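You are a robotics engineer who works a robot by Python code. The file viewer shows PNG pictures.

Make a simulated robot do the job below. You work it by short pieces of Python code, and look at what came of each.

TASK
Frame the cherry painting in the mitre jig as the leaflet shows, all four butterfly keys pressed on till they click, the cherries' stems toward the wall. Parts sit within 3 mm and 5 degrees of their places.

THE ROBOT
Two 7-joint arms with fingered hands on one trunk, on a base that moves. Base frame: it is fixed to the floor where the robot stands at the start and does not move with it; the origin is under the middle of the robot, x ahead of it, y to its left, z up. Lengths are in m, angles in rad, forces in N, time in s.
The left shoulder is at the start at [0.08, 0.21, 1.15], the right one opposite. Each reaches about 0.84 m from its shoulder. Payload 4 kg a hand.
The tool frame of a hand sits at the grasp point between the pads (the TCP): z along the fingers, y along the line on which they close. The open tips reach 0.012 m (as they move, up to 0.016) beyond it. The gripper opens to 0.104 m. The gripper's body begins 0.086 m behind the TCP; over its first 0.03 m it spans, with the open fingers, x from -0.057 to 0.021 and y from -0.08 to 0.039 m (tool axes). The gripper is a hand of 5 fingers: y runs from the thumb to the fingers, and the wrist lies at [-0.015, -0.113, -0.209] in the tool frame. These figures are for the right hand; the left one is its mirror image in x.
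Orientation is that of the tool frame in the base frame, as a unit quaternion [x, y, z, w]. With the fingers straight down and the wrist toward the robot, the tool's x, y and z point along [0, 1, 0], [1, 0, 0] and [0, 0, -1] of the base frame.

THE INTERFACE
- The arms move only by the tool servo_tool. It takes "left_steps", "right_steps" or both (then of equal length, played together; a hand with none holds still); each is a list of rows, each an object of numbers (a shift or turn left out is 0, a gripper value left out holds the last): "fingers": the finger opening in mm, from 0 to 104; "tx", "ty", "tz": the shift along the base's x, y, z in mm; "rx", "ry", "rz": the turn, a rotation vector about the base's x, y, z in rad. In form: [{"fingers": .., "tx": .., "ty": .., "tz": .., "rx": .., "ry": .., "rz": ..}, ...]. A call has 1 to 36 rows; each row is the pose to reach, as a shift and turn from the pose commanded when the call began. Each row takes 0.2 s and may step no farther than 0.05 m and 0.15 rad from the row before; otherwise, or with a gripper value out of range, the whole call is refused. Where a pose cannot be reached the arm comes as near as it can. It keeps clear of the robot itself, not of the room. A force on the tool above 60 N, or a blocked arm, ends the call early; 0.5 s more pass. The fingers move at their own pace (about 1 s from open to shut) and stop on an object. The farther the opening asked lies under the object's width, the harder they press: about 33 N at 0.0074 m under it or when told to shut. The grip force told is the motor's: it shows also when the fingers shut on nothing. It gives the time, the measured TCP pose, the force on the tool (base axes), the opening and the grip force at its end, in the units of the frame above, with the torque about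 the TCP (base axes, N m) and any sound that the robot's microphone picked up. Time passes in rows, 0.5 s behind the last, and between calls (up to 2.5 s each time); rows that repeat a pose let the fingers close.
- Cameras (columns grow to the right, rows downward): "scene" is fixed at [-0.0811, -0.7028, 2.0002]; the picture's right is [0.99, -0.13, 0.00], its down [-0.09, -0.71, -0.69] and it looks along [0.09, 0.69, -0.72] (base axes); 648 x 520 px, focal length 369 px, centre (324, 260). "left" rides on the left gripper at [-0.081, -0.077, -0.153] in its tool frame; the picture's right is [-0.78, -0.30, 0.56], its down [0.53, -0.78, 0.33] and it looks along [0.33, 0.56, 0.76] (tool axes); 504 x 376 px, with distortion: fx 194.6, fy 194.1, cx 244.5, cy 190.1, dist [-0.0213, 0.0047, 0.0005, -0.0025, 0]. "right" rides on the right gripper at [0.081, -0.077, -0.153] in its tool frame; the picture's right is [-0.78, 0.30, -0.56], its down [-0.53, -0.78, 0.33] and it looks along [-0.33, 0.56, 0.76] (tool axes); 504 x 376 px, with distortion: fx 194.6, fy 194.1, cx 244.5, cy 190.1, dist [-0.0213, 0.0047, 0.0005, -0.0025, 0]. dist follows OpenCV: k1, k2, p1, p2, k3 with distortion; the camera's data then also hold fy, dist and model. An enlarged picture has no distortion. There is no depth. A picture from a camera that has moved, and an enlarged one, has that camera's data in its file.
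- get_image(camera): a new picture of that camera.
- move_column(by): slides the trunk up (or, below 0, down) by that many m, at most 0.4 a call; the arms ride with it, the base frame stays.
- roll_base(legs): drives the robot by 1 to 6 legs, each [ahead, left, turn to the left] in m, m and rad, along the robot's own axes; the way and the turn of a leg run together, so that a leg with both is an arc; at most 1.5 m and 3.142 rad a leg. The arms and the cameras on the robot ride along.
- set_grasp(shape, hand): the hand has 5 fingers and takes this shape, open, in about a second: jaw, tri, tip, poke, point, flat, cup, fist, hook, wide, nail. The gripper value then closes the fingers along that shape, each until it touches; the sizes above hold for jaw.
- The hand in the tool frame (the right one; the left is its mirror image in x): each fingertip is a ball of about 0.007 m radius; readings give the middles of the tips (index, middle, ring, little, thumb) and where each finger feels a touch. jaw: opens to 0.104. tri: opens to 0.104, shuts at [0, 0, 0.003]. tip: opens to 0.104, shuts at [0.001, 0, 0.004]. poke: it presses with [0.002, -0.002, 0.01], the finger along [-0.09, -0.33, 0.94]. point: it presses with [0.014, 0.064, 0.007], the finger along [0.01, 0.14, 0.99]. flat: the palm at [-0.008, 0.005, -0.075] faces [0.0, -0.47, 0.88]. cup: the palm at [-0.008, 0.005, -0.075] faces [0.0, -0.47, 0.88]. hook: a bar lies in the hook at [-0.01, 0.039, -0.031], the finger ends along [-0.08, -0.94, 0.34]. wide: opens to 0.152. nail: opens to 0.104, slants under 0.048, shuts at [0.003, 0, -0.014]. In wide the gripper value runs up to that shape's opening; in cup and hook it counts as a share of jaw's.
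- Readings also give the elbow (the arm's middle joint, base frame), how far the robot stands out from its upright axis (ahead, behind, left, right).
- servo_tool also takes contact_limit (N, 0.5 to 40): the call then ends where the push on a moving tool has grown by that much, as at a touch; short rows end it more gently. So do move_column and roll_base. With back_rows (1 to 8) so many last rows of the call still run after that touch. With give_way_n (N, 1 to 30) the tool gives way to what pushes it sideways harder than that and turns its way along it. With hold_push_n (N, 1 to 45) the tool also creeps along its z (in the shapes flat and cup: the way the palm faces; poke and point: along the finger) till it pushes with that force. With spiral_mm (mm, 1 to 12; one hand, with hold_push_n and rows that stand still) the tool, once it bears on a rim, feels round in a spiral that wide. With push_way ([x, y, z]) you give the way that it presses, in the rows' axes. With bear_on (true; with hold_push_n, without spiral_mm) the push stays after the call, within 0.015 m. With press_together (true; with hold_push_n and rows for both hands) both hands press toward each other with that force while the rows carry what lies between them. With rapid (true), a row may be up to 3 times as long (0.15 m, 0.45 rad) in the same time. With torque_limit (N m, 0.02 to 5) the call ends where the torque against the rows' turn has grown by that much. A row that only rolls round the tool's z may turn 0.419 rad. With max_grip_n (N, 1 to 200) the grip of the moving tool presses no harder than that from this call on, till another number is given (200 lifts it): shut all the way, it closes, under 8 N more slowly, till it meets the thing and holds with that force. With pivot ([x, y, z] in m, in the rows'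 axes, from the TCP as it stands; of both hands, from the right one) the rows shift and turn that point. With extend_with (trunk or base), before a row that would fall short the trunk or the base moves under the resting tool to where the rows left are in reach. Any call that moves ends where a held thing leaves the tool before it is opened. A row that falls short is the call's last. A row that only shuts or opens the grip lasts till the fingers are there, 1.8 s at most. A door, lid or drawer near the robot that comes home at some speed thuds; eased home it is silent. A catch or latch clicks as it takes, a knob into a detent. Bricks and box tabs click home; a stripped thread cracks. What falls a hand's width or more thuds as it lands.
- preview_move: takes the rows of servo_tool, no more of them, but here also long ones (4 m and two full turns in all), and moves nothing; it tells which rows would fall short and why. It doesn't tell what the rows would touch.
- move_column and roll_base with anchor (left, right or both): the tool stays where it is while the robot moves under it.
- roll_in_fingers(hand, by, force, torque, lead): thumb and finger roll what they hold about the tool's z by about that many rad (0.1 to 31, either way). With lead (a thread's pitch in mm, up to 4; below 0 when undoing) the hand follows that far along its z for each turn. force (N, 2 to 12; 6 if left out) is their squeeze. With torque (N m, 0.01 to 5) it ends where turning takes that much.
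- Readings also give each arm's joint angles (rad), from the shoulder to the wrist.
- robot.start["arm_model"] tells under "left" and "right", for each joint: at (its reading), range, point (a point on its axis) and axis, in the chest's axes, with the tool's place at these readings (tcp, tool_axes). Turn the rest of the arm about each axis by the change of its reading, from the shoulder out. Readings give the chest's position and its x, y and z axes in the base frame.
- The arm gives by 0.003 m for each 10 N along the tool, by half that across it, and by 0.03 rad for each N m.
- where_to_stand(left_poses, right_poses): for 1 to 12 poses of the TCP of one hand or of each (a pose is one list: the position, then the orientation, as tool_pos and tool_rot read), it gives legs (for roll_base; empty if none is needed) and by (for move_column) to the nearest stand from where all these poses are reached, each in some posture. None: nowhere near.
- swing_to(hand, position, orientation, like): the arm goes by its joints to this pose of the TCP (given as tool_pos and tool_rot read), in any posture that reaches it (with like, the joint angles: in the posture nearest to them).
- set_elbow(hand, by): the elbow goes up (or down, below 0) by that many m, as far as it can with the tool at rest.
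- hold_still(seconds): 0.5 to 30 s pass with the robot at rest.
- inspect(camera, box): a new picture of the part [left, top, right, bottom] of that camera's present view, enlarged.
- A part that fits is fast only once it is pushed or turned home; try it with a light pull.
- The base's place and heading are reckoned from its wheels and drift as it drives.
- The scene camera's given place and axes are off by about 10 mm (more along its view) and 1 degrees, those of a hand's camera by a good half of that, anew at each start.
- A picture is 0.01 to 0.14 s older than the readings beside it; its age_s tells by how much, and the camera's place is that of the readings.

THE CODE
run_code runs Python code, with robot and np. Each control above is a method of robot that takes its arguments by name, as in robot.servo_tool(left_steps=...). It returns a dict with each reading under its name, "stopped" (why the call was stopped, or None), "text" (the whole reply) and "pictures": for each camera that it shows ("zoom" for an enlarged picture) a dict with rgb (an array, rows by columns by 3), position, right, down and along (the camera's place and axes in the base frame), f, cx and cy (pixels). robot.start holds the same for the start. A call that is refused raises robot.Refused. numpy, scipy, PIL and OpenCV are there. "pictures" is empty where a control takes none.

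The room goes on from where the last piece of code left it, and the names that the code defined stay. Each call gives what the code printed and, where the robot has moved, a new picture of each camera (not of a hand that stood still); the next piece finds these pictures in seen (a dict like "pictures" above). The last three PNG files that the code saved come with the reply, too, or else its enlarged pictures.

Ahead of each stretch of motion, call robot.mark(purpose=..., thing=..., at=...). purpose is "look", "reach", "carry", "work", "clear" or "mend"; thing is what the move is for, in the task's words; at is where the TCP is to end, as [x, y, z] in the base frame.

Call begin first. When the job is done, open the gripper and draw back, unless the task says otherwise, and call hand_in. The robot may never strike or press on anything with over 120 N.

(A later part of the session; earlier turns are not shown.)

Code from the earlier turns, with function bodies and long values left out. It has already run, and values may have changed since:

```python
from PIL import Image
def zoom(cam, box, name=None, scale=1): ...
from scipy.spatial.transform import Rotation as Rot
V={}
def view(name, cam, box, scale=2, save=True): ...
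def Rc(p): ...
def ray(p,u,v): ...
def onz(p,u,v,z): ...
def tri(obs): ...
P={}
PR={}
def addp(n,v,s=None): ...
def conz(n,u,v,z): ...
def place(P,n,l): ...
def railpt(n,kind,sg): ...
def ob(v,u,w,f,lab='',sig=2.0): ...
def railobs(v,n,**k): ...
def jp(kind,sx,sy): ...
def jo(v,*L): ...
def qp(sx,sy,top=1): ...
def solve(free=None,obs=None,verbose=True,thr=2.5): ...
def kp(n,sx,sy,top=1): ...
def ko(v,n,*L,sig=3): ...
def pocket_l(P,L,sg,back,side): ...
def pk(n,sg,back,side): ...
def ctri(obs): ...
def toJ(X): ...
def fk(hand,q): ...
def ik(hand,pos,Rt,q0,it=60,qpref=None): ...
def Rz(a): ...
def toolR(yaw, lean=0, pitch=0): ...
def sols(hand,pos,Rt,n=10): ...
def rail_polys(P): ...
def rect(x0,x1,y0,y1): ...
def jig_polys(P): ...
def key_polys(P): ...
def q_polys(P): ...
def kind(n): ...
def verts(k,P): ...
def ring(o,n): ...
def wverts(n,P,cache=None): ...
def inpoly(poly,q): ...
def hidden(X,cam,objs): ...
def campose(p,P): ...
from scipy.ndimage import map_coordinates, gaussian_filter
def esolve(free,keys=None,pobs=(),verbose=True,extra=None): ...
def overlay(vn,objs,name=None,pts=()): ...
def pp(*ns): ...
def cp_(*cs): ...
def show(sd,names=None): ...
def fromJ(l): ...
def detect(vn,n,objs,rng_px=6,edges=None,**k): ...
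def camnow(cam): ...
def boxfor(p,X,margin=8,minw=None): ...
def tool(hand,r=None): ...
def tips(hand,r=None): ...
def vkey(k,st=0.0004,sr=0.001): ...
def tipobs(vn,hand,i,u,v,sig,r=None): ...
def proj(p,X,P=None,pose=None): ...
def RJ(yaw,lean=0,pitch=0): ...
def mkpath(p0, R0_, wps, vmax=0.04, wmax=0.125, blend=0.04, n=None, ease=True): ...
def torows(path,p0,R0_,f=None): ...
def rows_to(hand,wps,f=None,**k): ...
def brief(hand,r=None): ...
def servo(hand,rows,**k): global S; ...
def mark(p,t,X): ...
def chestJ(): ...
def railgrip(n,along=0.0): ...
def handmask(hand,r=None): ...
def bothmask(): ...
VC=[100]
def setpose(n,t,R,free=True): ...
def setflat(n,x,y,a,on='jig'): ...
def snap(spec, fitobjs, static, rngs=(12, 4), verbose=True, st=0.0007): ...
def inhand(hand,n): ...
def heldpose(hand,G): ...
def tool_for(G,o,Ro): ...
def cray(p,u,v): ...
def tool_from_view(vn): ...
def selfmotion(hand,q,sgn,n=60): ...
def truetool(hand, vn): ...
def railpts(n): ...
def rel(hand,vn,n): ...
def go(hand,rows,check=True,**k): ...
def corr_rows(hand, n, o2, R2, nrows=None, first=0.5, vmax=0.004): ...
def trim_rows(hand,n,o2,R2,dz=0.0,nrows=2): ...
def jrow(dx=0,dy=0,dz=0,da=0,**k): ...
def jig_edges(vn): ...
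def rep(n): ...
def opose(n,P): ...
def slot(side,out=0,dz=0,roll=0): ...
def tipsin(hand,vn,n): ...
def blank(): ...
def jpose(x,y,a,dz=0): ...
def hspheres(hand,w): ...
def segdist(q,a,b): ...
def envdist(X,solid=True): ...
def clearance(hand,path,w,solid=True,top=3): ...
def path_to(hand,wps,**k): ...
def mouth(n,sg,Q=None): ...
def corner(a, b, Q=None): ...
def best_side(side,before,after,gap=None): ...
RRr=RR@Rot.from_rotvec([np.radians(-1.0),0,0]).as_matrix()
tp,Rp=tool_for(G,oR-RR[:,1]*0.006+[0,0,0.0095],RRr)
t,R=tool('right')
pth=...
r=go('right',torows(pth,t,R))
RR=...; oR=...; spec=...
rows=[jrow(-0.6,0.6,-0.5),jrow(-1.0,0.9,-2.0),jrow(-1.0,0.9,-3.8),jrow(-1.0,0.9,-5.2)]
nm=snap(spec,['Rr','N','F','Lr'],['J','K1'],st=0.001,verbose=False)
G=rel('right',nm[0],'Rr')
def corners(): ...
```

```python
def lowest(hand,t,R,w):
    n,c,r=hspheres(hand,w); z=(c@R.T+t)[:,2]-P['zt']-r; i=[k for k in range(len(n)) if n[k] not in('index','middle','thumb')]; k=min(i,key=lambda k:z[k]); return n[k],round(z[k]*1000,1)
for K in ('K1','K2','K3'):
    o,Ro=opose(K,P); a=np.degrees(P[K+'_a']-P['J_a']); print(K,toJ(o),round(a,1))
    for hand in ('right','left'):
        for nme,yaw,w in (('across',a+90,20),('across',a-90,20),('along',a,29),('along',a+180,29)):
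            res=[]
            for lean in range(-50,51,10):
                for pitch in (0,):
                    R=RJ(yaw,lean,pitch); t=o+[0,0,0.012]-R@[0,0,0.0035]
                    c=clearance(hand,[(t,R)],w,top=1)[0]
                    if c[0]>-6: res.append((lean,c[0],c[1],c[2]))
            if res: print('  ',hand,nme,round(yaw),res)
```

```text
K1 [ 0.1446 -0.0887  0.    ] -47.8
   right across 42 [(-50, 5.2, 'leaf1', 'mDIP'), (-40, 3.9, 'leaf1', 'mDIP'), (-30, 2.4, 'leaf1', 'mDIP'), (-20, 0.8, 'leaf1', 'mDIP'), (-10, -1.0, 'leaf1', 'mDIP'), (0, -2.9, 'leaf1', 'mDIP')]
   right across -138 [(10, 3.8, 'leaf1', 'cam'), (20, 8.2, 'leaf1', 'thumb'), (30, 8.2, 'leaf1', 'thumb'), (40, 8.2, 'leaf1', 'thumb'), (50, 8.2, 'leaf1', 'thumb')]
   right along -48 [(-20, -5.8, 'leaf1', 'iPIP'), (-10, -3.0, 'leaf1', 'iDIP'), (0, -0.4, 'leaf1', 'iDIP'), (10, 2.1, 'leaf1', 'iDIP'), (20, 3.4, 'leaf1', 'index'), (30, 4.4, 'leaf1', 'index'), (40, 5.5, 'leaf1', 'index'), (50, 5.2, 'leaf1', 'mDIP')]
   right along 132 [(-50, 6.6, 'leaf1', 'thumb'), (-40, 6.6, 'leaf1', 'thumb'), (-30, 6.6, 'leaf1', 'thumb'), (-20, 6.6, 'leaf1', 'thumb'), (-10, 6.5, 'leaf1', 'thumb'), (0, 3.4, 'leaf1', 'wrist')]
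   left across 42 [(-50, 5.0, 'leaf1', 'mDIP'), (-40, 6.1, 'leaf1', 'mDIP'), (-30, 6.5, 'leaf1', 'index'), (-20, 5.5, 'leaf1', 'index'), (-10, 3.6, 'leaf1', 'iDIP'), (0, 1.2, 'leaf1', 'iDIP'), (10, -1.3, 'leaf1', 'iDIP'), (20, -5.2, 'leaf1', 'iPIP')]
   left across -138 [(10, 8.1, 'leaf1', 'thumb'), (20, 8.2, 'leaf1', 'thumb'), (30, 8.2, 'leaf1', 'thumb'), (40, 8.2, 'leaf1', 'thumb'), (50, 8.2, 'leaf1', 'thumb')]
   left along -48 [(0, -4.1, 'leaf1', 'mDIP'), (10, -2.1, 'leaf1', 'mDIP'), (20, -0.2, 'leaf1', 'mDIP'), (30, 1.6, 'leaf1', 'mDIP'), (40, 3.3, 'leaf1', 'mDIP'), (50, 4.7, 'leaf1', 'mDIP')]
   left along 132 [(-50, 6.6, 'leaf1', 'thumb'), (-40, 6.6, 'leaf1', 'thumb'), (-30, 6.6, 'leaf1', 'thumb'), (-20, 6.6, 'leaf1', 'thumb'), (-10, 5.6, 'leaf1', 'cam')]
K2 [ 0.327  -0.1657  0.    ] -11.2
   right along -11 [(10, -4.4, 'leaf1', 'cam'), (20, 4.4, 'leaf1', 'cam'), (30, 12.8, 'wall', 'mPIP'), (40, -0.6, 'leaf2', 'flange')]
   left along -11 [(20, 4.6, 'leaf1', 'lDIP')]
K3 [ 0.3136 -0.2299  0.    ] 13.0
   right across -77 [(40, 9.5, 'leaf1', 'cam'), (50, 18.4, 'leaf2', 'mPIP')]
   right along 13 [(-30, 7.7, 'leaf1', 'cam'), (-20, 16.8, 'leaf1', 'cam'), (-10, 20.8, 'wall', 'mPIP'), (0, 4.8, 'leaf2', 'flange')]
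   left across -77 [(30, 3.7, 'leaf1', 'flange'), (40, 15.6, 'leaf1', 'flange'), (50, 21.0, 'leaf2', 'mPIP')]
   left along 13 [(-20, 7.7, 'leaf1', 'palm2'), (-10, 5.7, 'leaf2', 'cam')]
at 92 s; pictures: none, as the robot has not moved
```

```python
t,R=tool('right')
mark('clear','fourth frame rail',t+[0,0,0.04])
servo('right',[jrow(0,-0.1,-0.6),jrow(0,-0.1,-0.6,fingers=33),jrow(0,-0.1,5),jrow(0,-0.1,18),jrow(0,-0.1,32),jrow(0,-0.1,38)])
setflat('Rr',P['Rr_x'],P['Rr_y'],P['Rr_a'])
FR=['F','N','Lr','Rr']
def cornerpts(a,b,r=0.028):
    c=corner(a,b)[2]; return c+np.array([[r,0,0],[-r,0,0],[0,r,0],[0,-r,0]])
CN={'--':('N','Rr'),'+-':('Rr','F'),'++':('F','Lr'),'-+':('Lr','N')}
spec=[('right',cornerpts(*CN['--'])),('right',cornerpts(*CN['-+'])),('right',wverts('J',P)),('left',[235,20,405,160])]+[('left',cornerpts(*c)) for c in CN.values()]
nm=snap(spec,FR,['J','K1'],st=0.001,rngs=(6,3)); corners()
overlay(nm[0],FR,'T1'); Image.fromarray(V[nm[-1]]['rgb']).resize((1008,752),Image.LANCZOS).save('T2.png')
mark('reach','first butterfly key',opose('K1',P)[0]+[0,0,0.015])
S=robot.set_grasp(shape='tip',hand='right'); brief('right')
```

```text
right stop: None | J [-0.0075 -0.0654  0.0694] yaw 89.82 z [-0.001  0.014 -1.   ] F [-0.3, 0.2, -0.2] M [0.03, -0.02, 0.01] w 0.0307 gf 0.0 t 94.3
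    right_fingertips: [[0.0076, 0.0228, 0.0042], [-0.0077, 0.0231, 0.0042], [-0.0256, -0.0066, -0.0552], [-0.0369, -0.0076, -0.0632], [-0.0004, -0.0255, 0.0037]]
    right_joint angles: [-0.4, 0.14, 0.192, 1.602, 0.62, -1.578, -1.304]
    right_elbow: [0.3294, -0.0041, 1.0069]
    right joints allow a turn about the tool's z of: [2.793, -2.618]
edges {'R136a:N': (10, 0.8), 'R136a:Rr': (10, 0.5), 'R136a:J': (2, 1.6), 'R136b:N': (10, 0.3), 'R136b:Lr': (9, 0.4), 'R136b:J': (3, 0.7), 'R136c:F': (2, 0.3), 'R136c:N': (14, 0.4), 'R136c:Lr': (7, 0.4), 'R136c:Rr': (8, 0.4), 'R136c:J': (7, 0.5), 'R136c:K1': (2, 0.7), 'L136d:F': (12, 0.4), 'L136d:N': (14, 0.3), 'L136d:Lr': (14, 0.3), 'L136d:Rr': (11, 0.3), 'L136d:J': (11, 0.9), 'L136d:K1': (6, 0.4), 'L136e:N': (10, 0.7), 'L136e:Rr': (9, 0.6), 'L136e:J': (3, 0.5), 'L136f:F': (9, 0.3), 'L136f:Rr': (9, 0.7), 'L136f:J': (1, 0.7), 'L136f:K1': (8, 0.5), 'L136g:F': (10, 0.3), 'L136g:Lr': (10, 0.4), 'L136g:J': (4, 1.4), 'L136h:N': (10, 0.4), 'L136h:Lr': (10, 0.4), 'L136h:J': (4, 1.8)}
F J(mm) [82.63  0.1  12.2 ] ang 89.76 tilt [0. 0.] sd [0.1, 0.12, 1.37]
N J(mm) [-82.52  -0.33  12.2 ] ang -90.00 tilt [0. 0.] sd [0.06, 0.09, 0.65]
Lr J(mm) [ 0.17 82.83 12.2 ] ang 179.81 tilt [0. 0.] sd [0.09, 0.08, 0.91]
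Rr J(mm) [  0.22 -82.5   12.2 ] ang 0.10 tilt [0. 0.] sd [0.08, 0.09, 1.09]
vl136 [ 0.1  -0.52  0.88  1.9   1.54  0.1 ]
vr136 [ 0.25  0.56  0.47 -1.17  0.76 -1.45]
shear,gap {('N', 'Rr'): (-0.31, 0.46), ('Rr', 'F'): (-0.28, 0.28), ('F', 'Lr'): (-0.25, 0.63), ('Lr', 'N'): (-0.53, 1.17)}
right stop: None | J [-0.0071 -0.0654  0.0696] yaw 89.82 z [-0.003  0.014 -1.   ] F [-0.7, 0.1, -0.1] M [0.0, -0.01, 0.0] w 0.0915 gf 0.0 t 95.2
    right_fingertips: [[0.0011, 0.0582, 0.0023], [-0.0092, -0.0048, -0.0432], [-0.0254, -0.0068, -0.0546], [-0.0374, -0.0083, -0.0631], [0.0006, -0.0584, 0.0018]]
    right_joint angles: [-0.4, 0.14, 0.192, 1.6, 0.62, -1.578, -1.304]
    right_elbow: [0.3288, -0.0025, 1.0071]
at 95 s; pictures: scene, right, T1.png, T2.png
```

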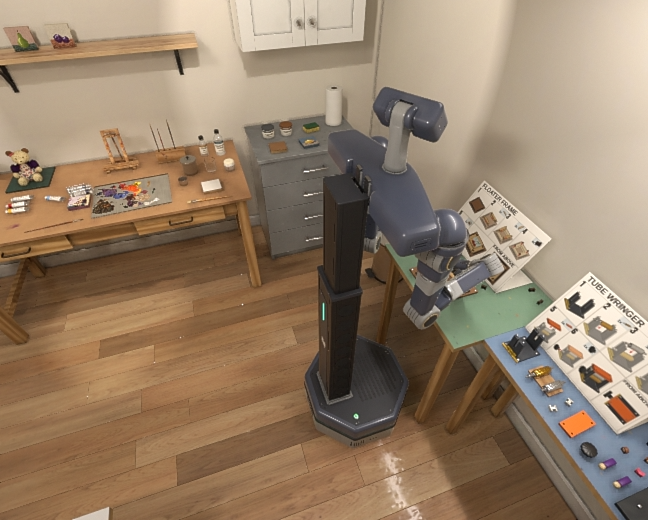

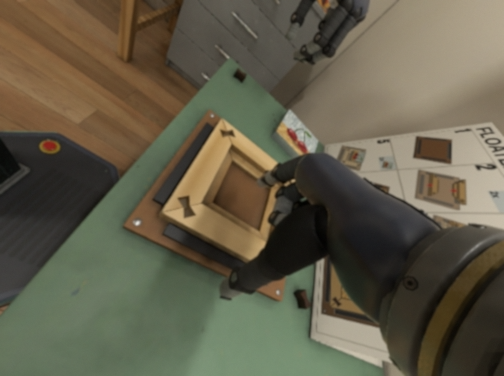

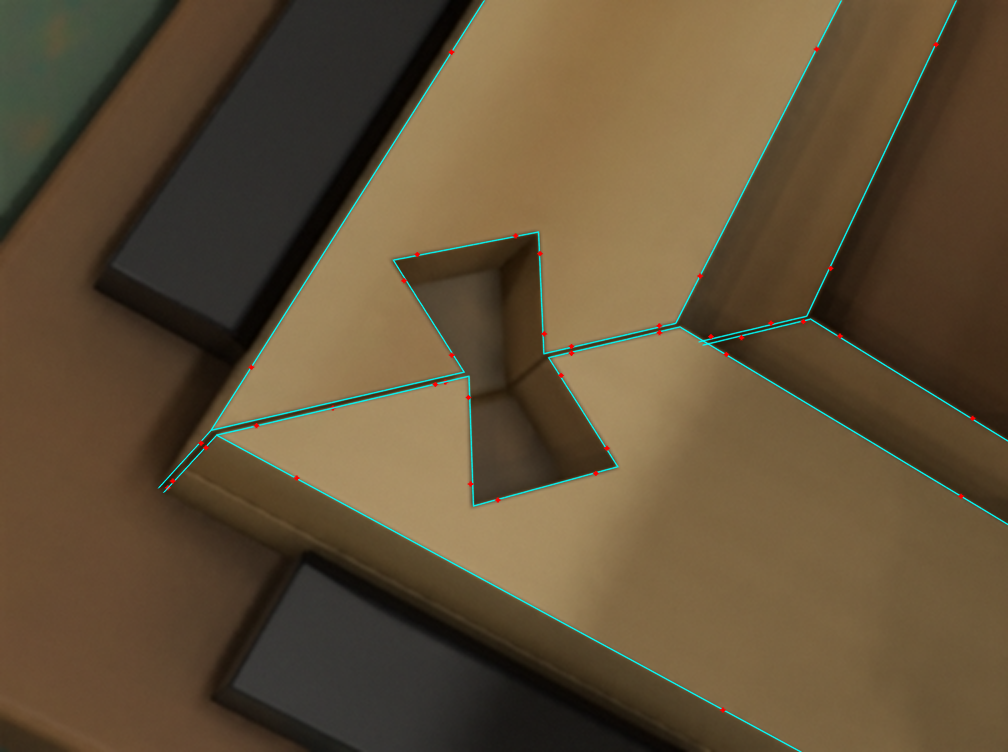

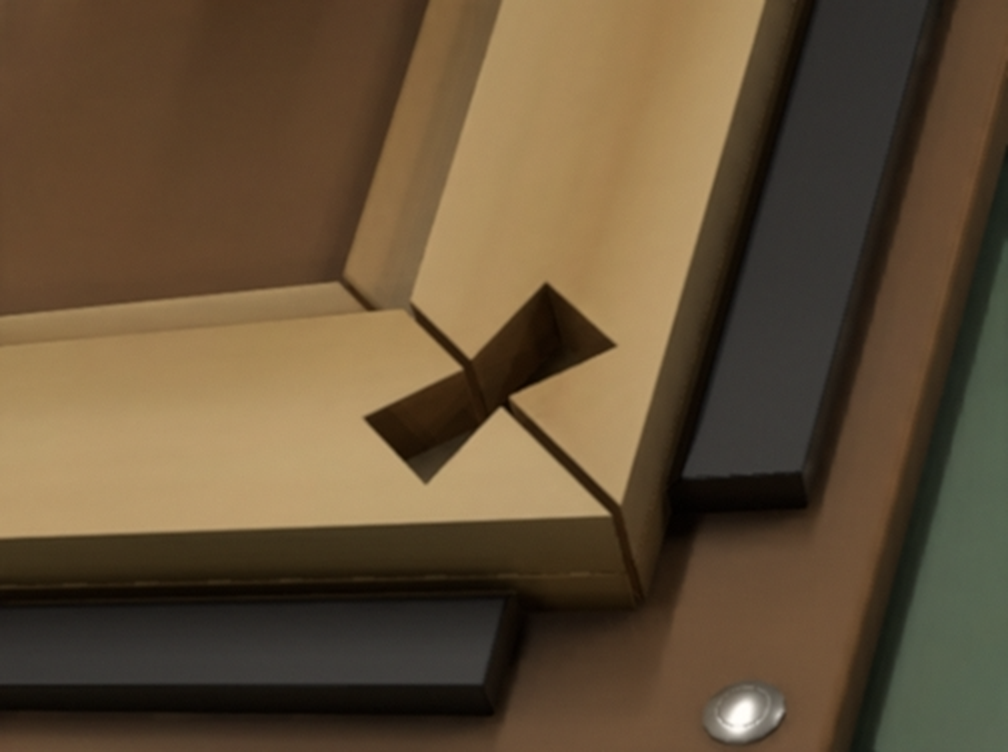

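```python
_hs=hspheres
def hspheres(hand,w):
    n,c,r=_hs(hand,w)
    if S[hand+'_shape']=='tip':
        sg=1 if hand=='right' else -1; c=c.copy()
        c[n.index('index'),0]=0.001*sg; c[n.index('iDIP'),0]=0.003*sg; c[n.index('iPIP'),0]=0.006*sg
        for k,v in dict(middle=(-0.009,-0.005,-0.043),mDIP=(-0.009,0.008,-0.031),mPIP=(-0.009,0.031,-0.038),mPP=(-0.009,0.03,-0.06)).items(): c[n.index(k)]=np.array(v)*[sg,1,1]
    return n,c,r
def keygrip(K,yaw,lean,pitch=-1.2,h=0.0125,hand='right'):
    o,Ro=opose(K,P); R=RJ(yaw,lean,pitch); return o+[0,0,h]-R@[0.0005*(1 if hand=='right' else -1),0,0.0034],R
aK=np.degrees(P['K1_a']-P['J_a'])
for lean in (0,-10,-20):
    print(lean,clearance('right',[keygrip('K1',aK+90,lean)],18))
g,Rg=keygrip('K1',aK+90,-10); t,R=tool('right')
pth=path_to('right',[(g+[0,0,0.045]+Rz(P['J_a'])@[-0.02,0,0],Rg),(g+[0,0,0.016],Rg)],blend=0.015,vmax=0.025)
ws=[max(18,102-84*(k+1)/5) for k in range(len(pth))]
print(len(pth),[clearance('right',[p_],max(w,102-20*k if k<5 else w),top=1)[0][0] for k,(p_,w) in enumerate(zip(pth,ws))])
```

```text
0 [(2.1, 'leaf1', 'lPIP', 0), (155.5, 'post1', 'wrist', 0), (163.4, 'post2', 'wrist', 0)]
-10 [(9.8, 'leaf1', 'index', 0), (178.1, 'post1', 'wrist', 0), (191.1, 'leaf2', 'lDIP', 0)]
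-20 [(9.7, 'leaf1', 'index', 0), (199.5, 'post1', 'wrist', 0), (199.6, 'wall', 'lPIP', 0)]
11 [158.1, 144.1, 128.8, 113.9, 99.6, 85.7, 72.2, 59.1, 41.4, 24.0, 17.8]
at 95 s; pictures: none, as the robot has not moved
```

```python
g,Rg=keygrip('K1',aK+90,-6); t,R=tool('right')
pth=path_to('right',[(g+[0,0,0.045]+Rz(P['J_a'])@[-0.02,0,0],Rg),(g+[0,0,0.016],Rg)],blend=0.015,vmax=0.025)
r=go('right',torows(pth,t,R,f=18))
def keypts(n,r=0.02):
    c=opose(n,P)[0]+[0,0,0.008]; return c+np.array([[r,0,0],[-r,0,0],[0,r,0],[0,-r,0]])
setflat('K1b',P['K1_x'],P['K1_y'],P['K1_a'],'table')
specK=[('right',keypts('K1b')),('right',[40,60,300,300]),('left',keypts('K1b')),('left',[235,20,405,160])]
nm=snap(specK,['K1b'],['J']+FR,st=0.001,rngs=(8,4))
print(tipsin('right',nm[0],'K1b')[[0,2]]); t,R=truetool('right',nm[0]); overlay(nm[0],['K1b'],'T1',pts=[(x,0.007) for x in np.array(S['right_fingertips'])[[0,4]]@R.T+t]); overlay(nm[2],['K1b'],'T2',pts=[(x,0.007) for x in np.array(S['right_fingertips'])[[0,4]]@R.T+t])
```

```text
right stop: None | J [ 0.1438 -0.0887  0.034 ] yaw 42.10 z [ 0.079 -0.066 -0.995] F [-0.6, 0.5, -0.6] M [0.03, -0.03, 0.01] w 0.0201 gf 0.1 t 98.1
    right_fingertips: [[0.0014, 0.0157, 0.0045], [-0.0087, -0.0039, -0.0475], [-0.0254, -0.0068, -0.0546], [-0.0362, -0.008, -0.0623], [0.0, -0.0162, 0.0026]]
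    right_joint angles: [-0.473, 0.29, 0.293, 1.318, 0.218, -0.99, -0.665]
    right_elbow: [0.3652, 0.0285, 1.0165]
    right joints allow a turn about the tool's z of: [2.618, -1.745]
edges {'R137a:K1b': (9, 0.7), 'R137a:J': (1, 0.9), 'R137b:K1b': (8, 0.5), 'R137b:J': (5, 0.5), 'R137b:F': (14, 0.5), 'R137b:Lr': (5, 0.4), 'R137b:Rr': (9, 0.7), 'L137c:K1b': (8, 0.4), 'L137c:J': (1, 6.0), 'L137c:F': (9, 0.3), 'L137c:Rr': (9, 0.5), 'L137d:K1b': (6, 0.2), 'L137d:J': (10, 0.8), 'L137d:F': (12, 0.4), 'L137d:N': (14, 0.2), 'L137d:Lr': (14, 0.5), 'L137d:Rr': (12, 0.5)}
K1b J(mm) [144.82 -89.2    0.  ] ang -47.33 tilt [0. 0.] sd [0.14, 0.12, 4.97]
vr137 [ 0.28  1.29 -0.68 -0.47  0.08 -2.21]
vl137 [ 0.12  0.04  0.27  0.59  0.43 -1.26]
[[-0.0003  0.0149  0.0304]
 [ 0.0006 -0.017   0.0321]]
at 98 s; pictures: scene, right, T1.png, T2.png
```

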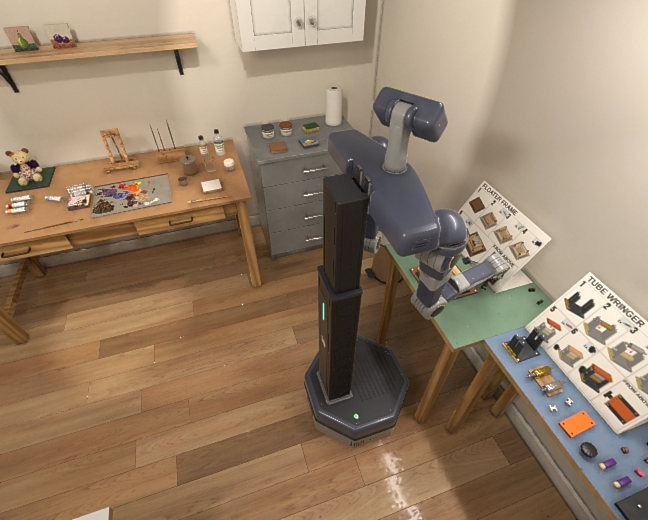

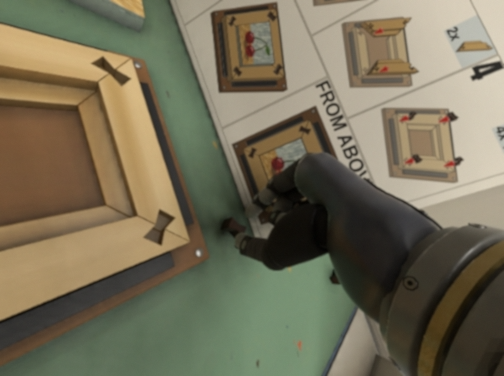

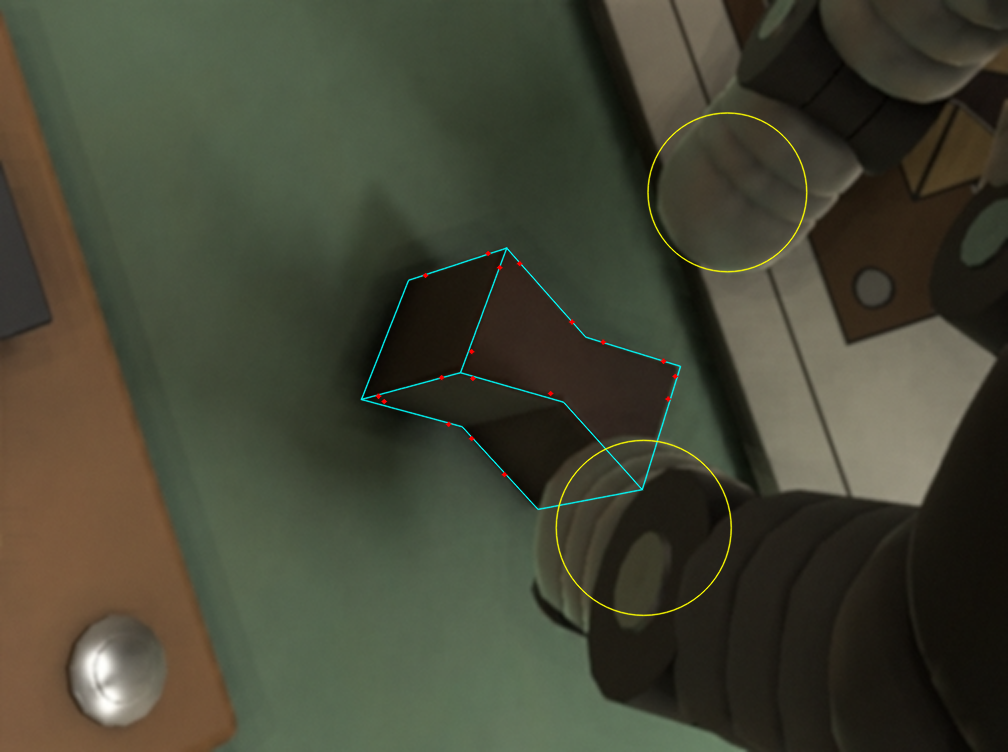

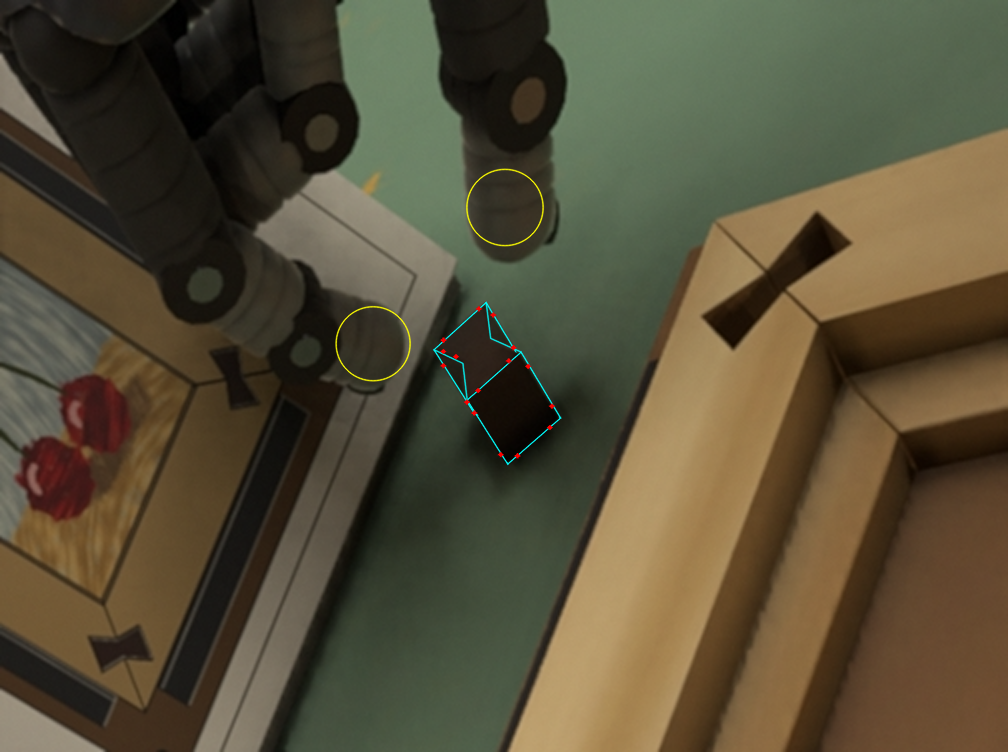

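```python
def relrows(hand,d,w=(0,0,0),fr=(0.15,0.45,0.75,0.93,1.0),lat=None):
    rows=[]
    for u in fr:
        v=min(1,u*2.2); rows.append(dict(tx=float(d[0]*v*1000),ty=float(d[1]*v*1000),tz=float(d[2]*u*1000),rx=float(w[0]*v),ry=float(w[1]*v),rz=float(w[2]*v)))
    return rows
o,Ro=opose('K1b',P); t,R=tool('right')
servo('right',relrows('right',Ro@[-0.0002,0.001,-0.0187],R[:,0]*np.radians(-1.5)),contact_limit=4)
nm=snap(specK,['K1b'],['J']+FR,st=0.001,rngs=(6,4),verbose=False); ti=tipsin('right',nm[0],'K1b')[[0,2]]; print(ti)
if abs(ti[:,0]).max()<0.002 and 0.0105<ti[:,2].mean()<0.0142:
    servo('right',[dict(fingers=0)],max_grip_n=6)
    setpose('K1h',*opose('K1b',P))
    nm=snap(specK,['K1h'],['J']+FR,st=0.001,rngs=(10,4)); print(tipsin('right',nm[0],'K1h')[[0,2]])
    overlay(nm[0],['K1h'],'T1'); overlay(nm[2],['K1h'],'T2')
```

```text
right stop: None | J [ 0.1434 -0.0874  0.0133] yaw 42.67 z [ 0.107 -0.047 -0.993] F [0.5, 0.5, -0.8] M [-0.01, 0.0, 0.02] w 0.0201 gf 0.0 t 99.6
    right_fingertips: [[0.0014, 0.0157, 0.0045], [-0.0087, -0.0039, -0.0475], [-0.0254, -0.0068, -0.0546], [-0.0362, -0.008, -0.0623], [0.0, -0.0162, 0.0026]]
    right_joint angles: [-0.464, 0.267, 0.293, 1.265, 0.271, -0.899, -0.721]
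    right_elbow: [0.3606, 0.0211, 1.0107]
    right joints allow a turn about the tool's z of: [2.618, -1.745]
K1b J(mm) [145.   -89.14   0.  ] ang -47.62 tilt [0. 0.] sd [0.15, 0.13, 5.83]
vl138 [-0.11 -0.06  0.3   0.75  0.26 -0.67]
vr138 [ 0.62 -0.41  0.19 -0.02  0.56 -1.82]
[[-0.0007  0.0148  0.0109]
 [ 0.0006 -0.0171  0.0116]]
right stop: None | J [ 0.1434 -0.0873  0.0137] yaw 42.67 z [ 0.107 -0.047 -0.993] F [0.1, 0.0, 0.0] M [0.04, -0.01, 0.0] w 0.0032 gf 6.0 t 101.1
    right_fingertips: [[0.0009, 0.0079, 0.0043], [-0.0087, -0.0043, -0.0523], [-0.0245, -0.007, -0.0599], [-0.0368, -0.0072, -0.0662], [-0.0003, -0.0083, 0.003]]
    right_touch: [[0.0012, 0.0038, 0.004], -, -, -, [-0.0001, -0.0038, 0.0034]]
    right_joint angles: [-0.464, 0.267, 0.293, 1.267, 0.269, -0.899, -0.721]
    right_elbow: [0.3606, 0.0211, 1.0107]
    right joints allow a turn about the tool's z of: [2.618, -1.745]
edges {'R139a:K1h': (4, 0.8), 'R139a:J': (1, 0.4), 'R139b:K1h': (2, 0.4), 'R139b:J': (4, 0.5), 'R139b:F': (11, 0.5), 'R139b:Lr': (2, 0.5), 'R139b:Rr': (8, 0.7), 'L139c:K1h': (3, 1.6), 'L139c:J': (1, 6.1), 'L139c:F': (9, 0.3), 'L139c:Rr': (9, 0.5), 'L139d:K1h': (2, 0.6), 'L139d:J': (10, 0.7), 'L139d:F': (12, 0.4), 'L139d:N': (14, 0.2), 'L139d:Lr': (13, 0.5), 'L139d:Rr': (11, 0.4)}
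K1h J(mm) [143.23 -90.04  -0.71] ang -45.96 tilt [-8.35  4.06] sd [0.52, 0.36, 22.25, 0.5, 30.97, 12.86]
vl139 [-0.13 -0.07  0.16  0.66 -0.16 -0.76]
vr139 [ 0.79 -0.31  0.05 -0.62  1.59 -1.52]
[[-0.0003  0.0073  0.0129]
 [ 0.0004 -0.0089  0.0113]]
at 101 s; pictures: scene, right, T1.png, T2.png
```

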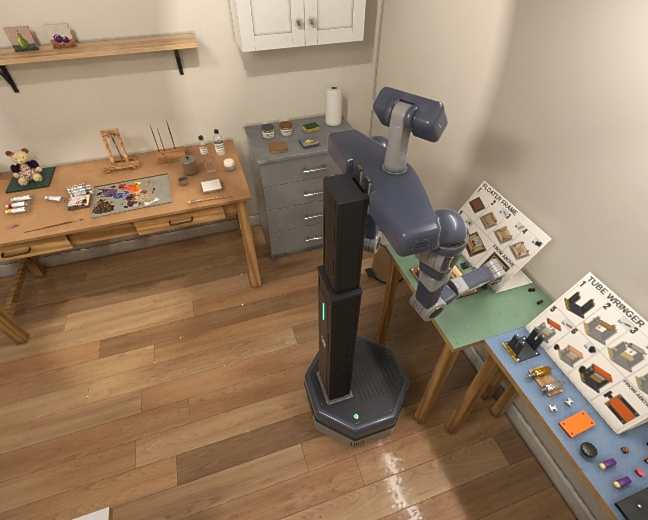

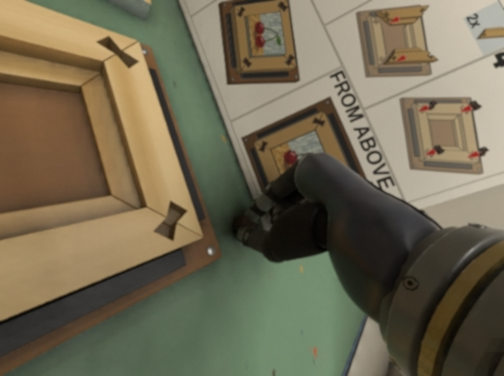

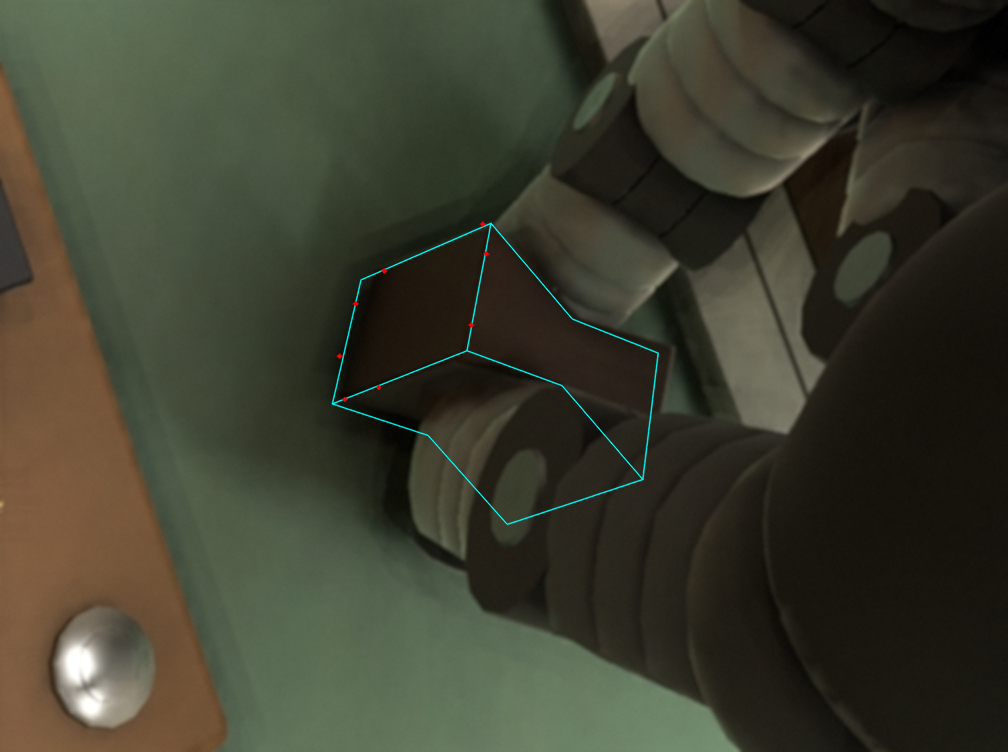

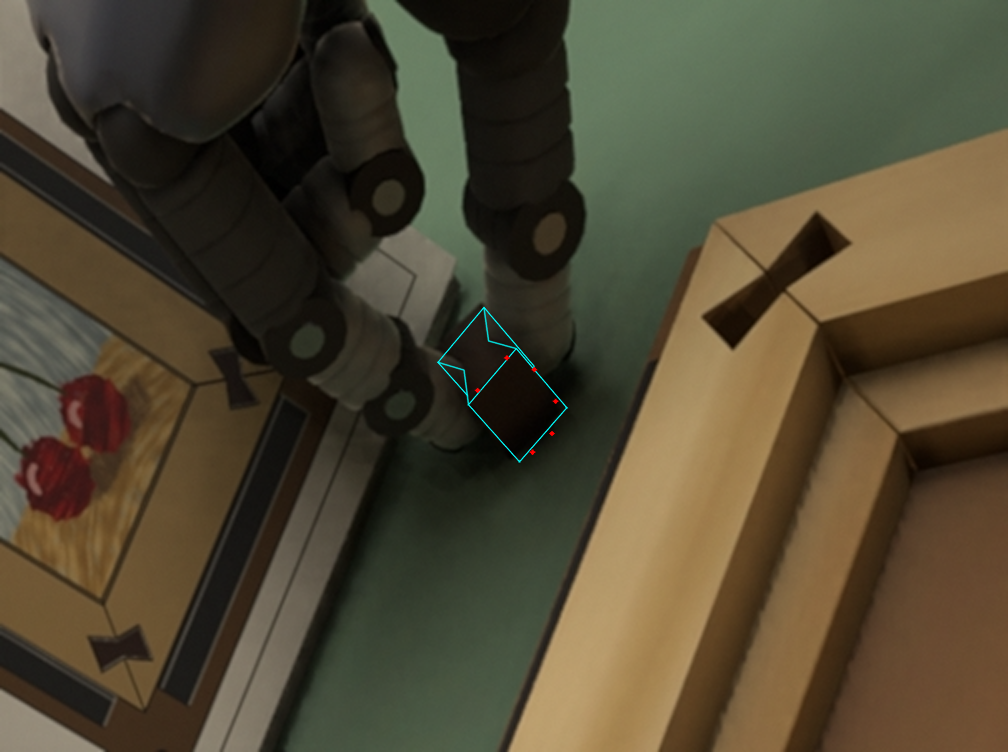

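```python
def bright(vn,name,objs=(),g=0.55,crop=None,up=1):
    p=V[vn]; keep=p['rgb']; p['rgb']=(255*(keep/255.)**g).astype(np.uint8); overlay(vn,list(objs),name); p['rgb']=keep
pr=camnow('right'); pl=camnow('left'); c=opose('K1h',P)[0]+[0,0,0.008]
view('Ka','right',boxfor(pr,[c],minw=52),save=False); view('Kb','left',boxfor(pl,[c],minw=36),save=False)
V['Ka']['vkey']='vr139'; V['Kb']['vkey']='vl139'
bright('Ka','T1'); bright('Kb','T2')
```

```text
at 101 s; pictures: T1.png, T2.png
```

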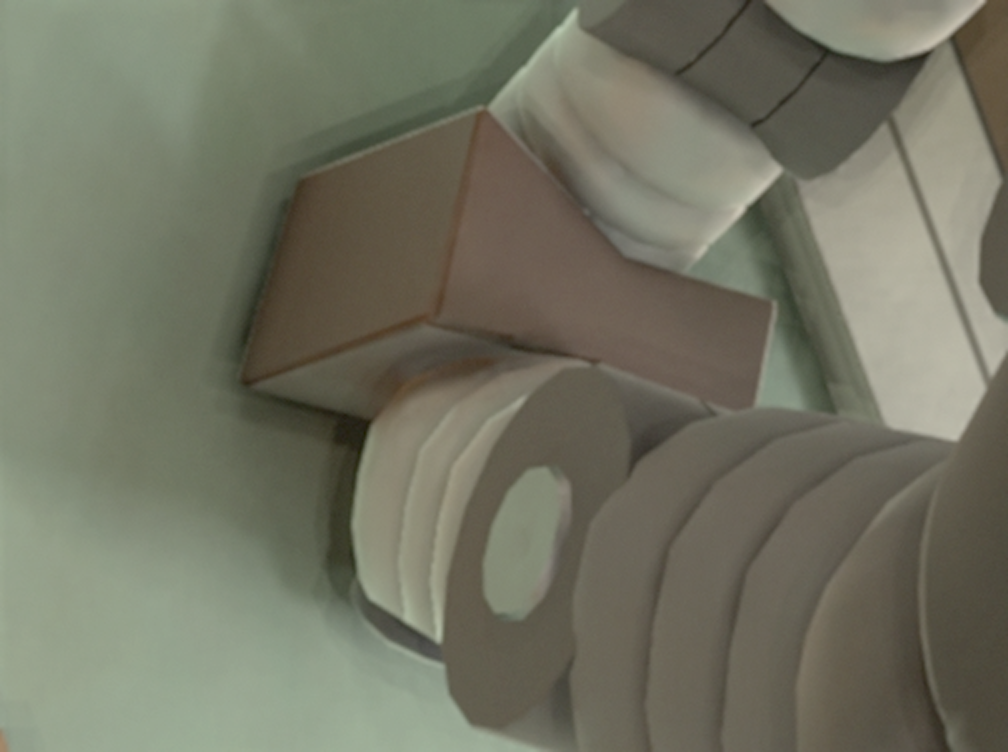

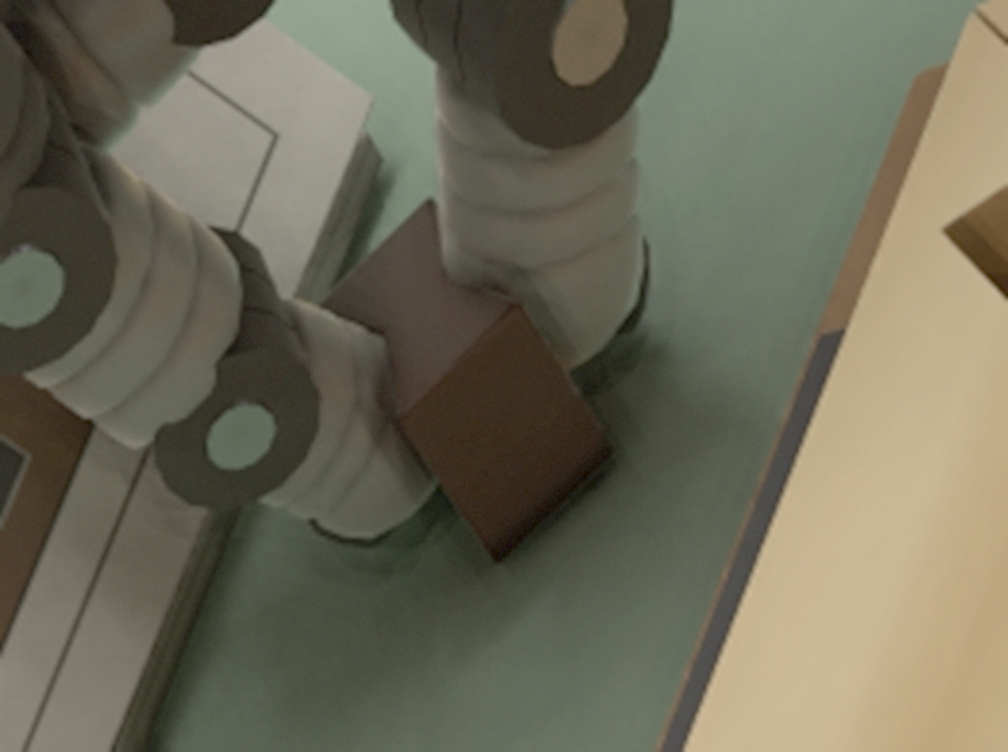

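```python
def vfit(n,picks,sig=2.5,keys=(),free=()):
    pob=[(vn,u,v,(lambda Q,i=i:wverts(n,Q)[i]),str(i),sig) for vn,d in picks.items() for i,(u,v) in d.items()]
    sd=esolve(pp(n)+list(free),keys=list(keys),pobs=pob,verbose=False,extra=[]); rep(n)
    print('res',[(lab,(proj(V[v],f(P))[0]-(u,w)).round().tolist()) for v,u,w,f,lab,s in pob],'sd',[round(float(sd[q])*1000,2) for q in pp(n)])
setpose('K1h',*opose('K1b',P)); PR['K1h_rx']=(0,0.2); PR['K1h_ry']=(0,0.2)
vfit('K1h',{'Ka':{5:(483,107),0:(436,318),11:(298,179),6:(241,384),4:(625,256),3:(778,302)},'Kb':{5:(400,420),0:(517,305),11:(499,564),6:(615,453),2:(430,199),3:(321,305)}})
print(tipsin('right','Ka','K1h')[[0,2]])
bright('Ka','T1',['K1h']); bright('Kb','T2',['K1h'])
```

```text
K1h J(mm) [144.77 -89.75  -0.05] ang -45.11 tilt [-2.11  0.47]
res [('5', [6.0, -2.0]), ('0', [-2.0, 1.0]), ('11', [1.0, 0.0]), ('6', [-1.0, 1.0]), ('4', [0.0, -1.0]), ('3', [-1.0, 0.0]), ('5', [-2.0, 2.0]), ('0', [2.0, -2.0]), ('11', [-0.0, 3.0]), ('6', [2.0, -1.0]), ('2', [1.0, -2.0]), ('3', [-7.0, 8.0])] sd [0.15, 0.09, 6.03, 0.14, 7.12, 8.25]
[[-0.0003  0.0074  0.0113]
 [ 0.0001 -0.0089  0.0114]]
at 101 s; pictures: T1.png, T2.png
```

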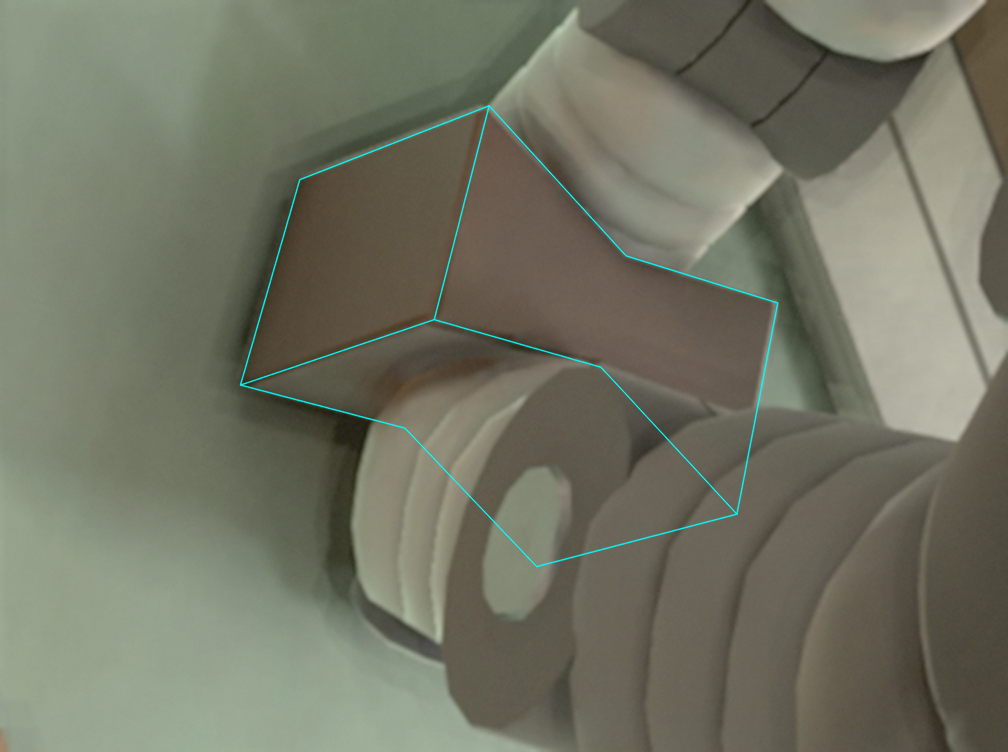

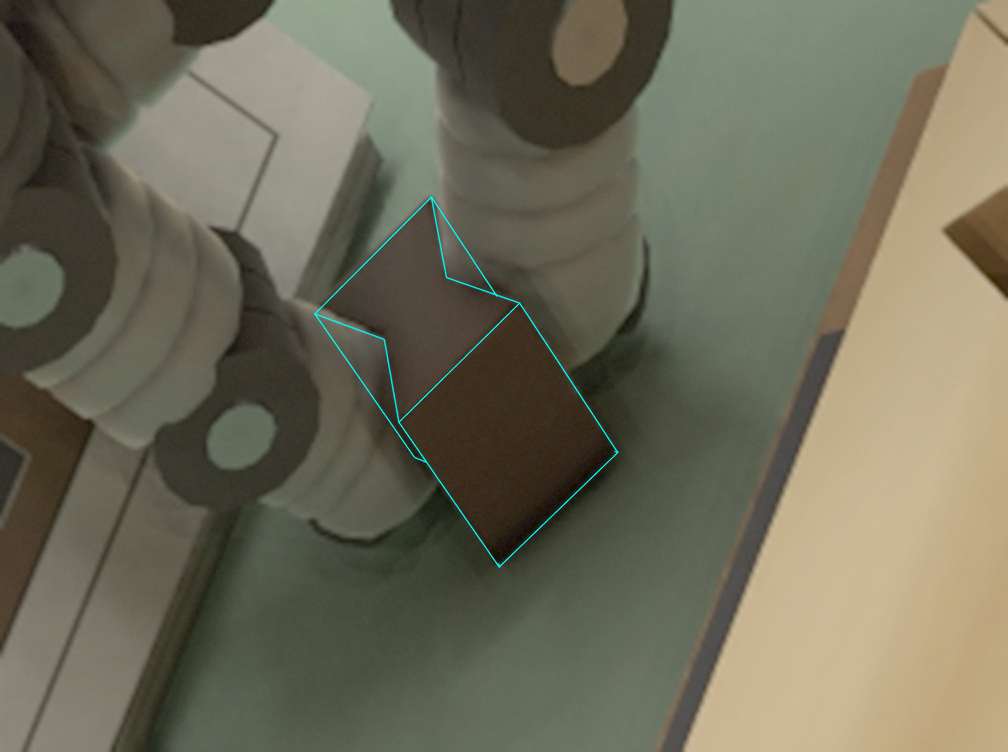

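```python
def pocket(c,dz=0.0,ref=None):
    s,g,X,a=corner(*CN[c])
    a+=0.6*s/1000/(2*P['Kl'])*np.sign(np.cross(np.r_[np.cos(a),np.sin(a),0],mouth(CN[c][0],1)[1])[2])
    if ref is not None: a=a+np.pi*np.round((ref-a)/np.pi)
    return X+[0,0,dz],Rz(a)
def tightmask(hand):
    t,R=tool(hand); tp=np.array(S[hand+'_fingertips']); C=[]
    C+=[(tp[0]+np.array([0,0.011,-0.015])*u,0.0068+0.002*u) for u in np.linspace(0,1,4)]+[(tp[0]+np.array([0.002,0.011,-0.015])+np.array([0,0.012,-0.025])*u,0.009) for u in np.linspace(0,1,4)]
    C+=[(tp[4]+np.array([0,-0.006,-0.018])*u,0.0075+0.002*u) for u in np.linspace(0,1,4)]+[(tp[4]+np.array([0,-0.006,-0.018])+np.array([0,-0.018,-0.04])*u,0.010+0.003*u) for u in np.linspace(0,1,6)]
    cs=np.array([c for c,_ in C])@R.T+t; rs=np.array([q for _,q in C]); big=handmask(hand).spheres[-16:]
    cs=np.r_[cs,[c for c,_ in big]]; rs=np.r_[rs,[q for _,q in big]]
    def m(Y,cam):
        d=Y-cam; L=np.linalg.norm(d,axis=1); d=d/L[:,None]; c=cs-cam; pr=d@c.T; h2=rs[None]**2-(np.sum(c*c,1)[None]-pr**2)
        return ((h2>0)&(pr-np.sqrt(np.maximum(h2,0))<L[:,None]-0.0015)&(pr>0)).any(1)
    return m
def ksnap(hand,n,c,G=None,rngs=(14,6,4),other=True,fitrails=False):
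    # close-ups of the held key and its pocket from both hand cameras
    VC[0]+=1; k=VC[0]; names=[]; vks=[]; cams=[hand]+([{'left':'right','right':'left'}[hand]] if other else [])
    ctr=opose(n,P)[0]+[0,0,0.004]
    for cam in cams:
        full=camnow(cam); v=f'v{cam[0]}{k}'; vkey(v,0.001,0.002); vks.append(v)
        for j,w in enumerate((70 if cam==hand else 50,200)):
            vn=f'{cam[0].upper()}{k}{"ab"[j]}'; view(vn,cam,boxfor(full,[ctr],minw=w),save=False); V[vn]['vkey']=v; names.append(vn)
            if j==0: V[vn]['_g']=gaussian_filter(255*(V[vn]['rgb']/255.)**0.55,(0.8,0.8,0))
    mk=bothmask(); tm=tightmask(hand); objs=[n,'J']+FR+PLACED; rails=list(CN[c]) if fitrails else []
    for rp in (10,4):
        for vn in names:
            for m in ['J']+FR: detect(vn,m,objs,rp,mask=mk if vn[-1]=='b' else tm)
        esolve(cp_(*vks)+pp(*rails),keys=[(vn,m) for vn in names for m in ['J']+FR],verbose=False,extra=[])
    if G is not None:
        t,R=truetool(hand,names[0]); setpose(n,t+R@G[0],R@G[1])
    PR[n+'_rx']=(P[n+'_rx'],0.05); PR[n+'_ry']=(P[n+'_ry'],0.05); ks=[(vn,n) for vn in names if vn[-1]=='a']
    for rp in rngs:
        for vn,_ in ks: detect(vn,n,objs,rp if vn!=names[0] else min(rp,8),mask=tm,minG=1.2)
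        sd=esolve(pp(n),keys=ks,verbose=rp==rngs[-1],extra=[])
    rep(n); kerr(n,c); print('sd',[round(float(sd[q])*1000,2) for q in pp(n)])
    bright(names[0],'T1',[n]+list(CN[c]),g=0.7)
    if other: bright(names[2],'T2',[n]+list(CN[c]),g=0.7)
    return names
def kerr(n,c):
    o,Ro=opose(n,P); X,Rp=pocket(c,ref=P[n+'_a']); e=Rp.T@(o-X)*1000; w=np.degrees(Rot.from_matrix(Rp.T@Ro).as_rotvec())
    print('key vs pocket: along %.2f across %.2f up %.2f | roll %.1f pitch %.1f yaw %.1f'%(*e,*w),'| in J',(Rz(-P['J_a'])@(o-X)*1000).round(2)); return e,w
PLACED=[]
G=rel('right','Ka','K1h'); print(G[0])
tp,Rp=tool_for(G,*pocket('--',0.003,ref=P['K1h_a'])); t,R=tool('right')
pth=path_to('right',[(t+[0,0,0.045]+Rz(P['J_a'])@[-0.008,0,0],R),(tp+[0,0,0.014],Rp),(tp,Rp)],blend=0.012,vmax=0.025)
print(len(pth),clearance('right',pth,7),[(round(toJ(p_)[0],3),round(toJ(p_+R_@G[0])[2],3)) for p_,R_ in pth])
mark('carry','first butterfly key to the near right corner',tp)
r=go('right',torows(pth,t,R))
setpose('K1h',*heldpose('right',G)); nm=ksnap('right','K1h','--',G)
```

```text
[ 0.0015 -0.0003  0.0149]
13 [(13.8, 'leaf1', 'lPIP', 0), (168.2, 'post1', 'wrist', 0), (181.9, 'post2', 'wrist', 0)] [(np.float64(0.142), np.float64(0.006)), (np.float64(0.139), np.float64(0.026)), (np.float64(0.13), np.float64(0.042)), (np.float64(0.108), np.float64(0.044)), (np.float64(0.085), np.float64(0.045)), (np.float64(0.062), np.float64(0.045)), (np.float64(0.04), np.float64(0.046)), (np.float64(0.017), np.float64(0.046)), (np.float64(-0.006), np.float64(0.047)), (np.float64(-0.029), np.float64(0.047)), (np.float64(-0.052), np.float64(0.048)), (np.float64(-0.065), np.float64(0.041)), (np.float64(-0.065), np.float64(0.034))]
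right stop: None | J [-0.0645 -0.0666  0.0485] yaw 43.08 z [ 0.126 -0.025 -0.992] F [-0.2, 0.3, 0.1] M [-0.01, 0.0, 0.03] w 0.0041 gf 6.1 t 104.1
    right_fingertips: [[0.0009, 0.0079, 0.0043], [-0.0093, -0.0016, -0.0591], [-0.0249, -0.0038, -0.0656], [-0.0368, -0.0056, -0.0698], [-0.0003, -0.0083, 0.003]]
    right_touch: [[0.0007, 0.0037, 0.0036], -, -, -, [0.0001, -0.0041, 0.0033]]
    right_joint angles: [-0.679, -0.375, 0.019, 1.923, -0.028, -0.822, -0.105]
    right_elbow: [0.2337, -0.1179, 1.0378]
    right joints allow a turn about the tool's z of: [1.745, -1.92]
edges {'R140a:K1h': (8, 0.7), 'L140a:K1h': (8, 0.9)}
K1h J(mm) [-62.83 -66.35  35.11] ang -44.95 tilt [-0.32 -0.06]
key vs pocket: along 2.28 across -0.20 up 4.12 | roll -0.3 pitch -0.1 yaw -0.5 | in J [ 1.48 -1.74  4.12]
sd [0.06, 0.07, 3.68, 0.05, 4.92, 5.77]
at 104 s; pictures: scene, right, T1.png, T2.png
```

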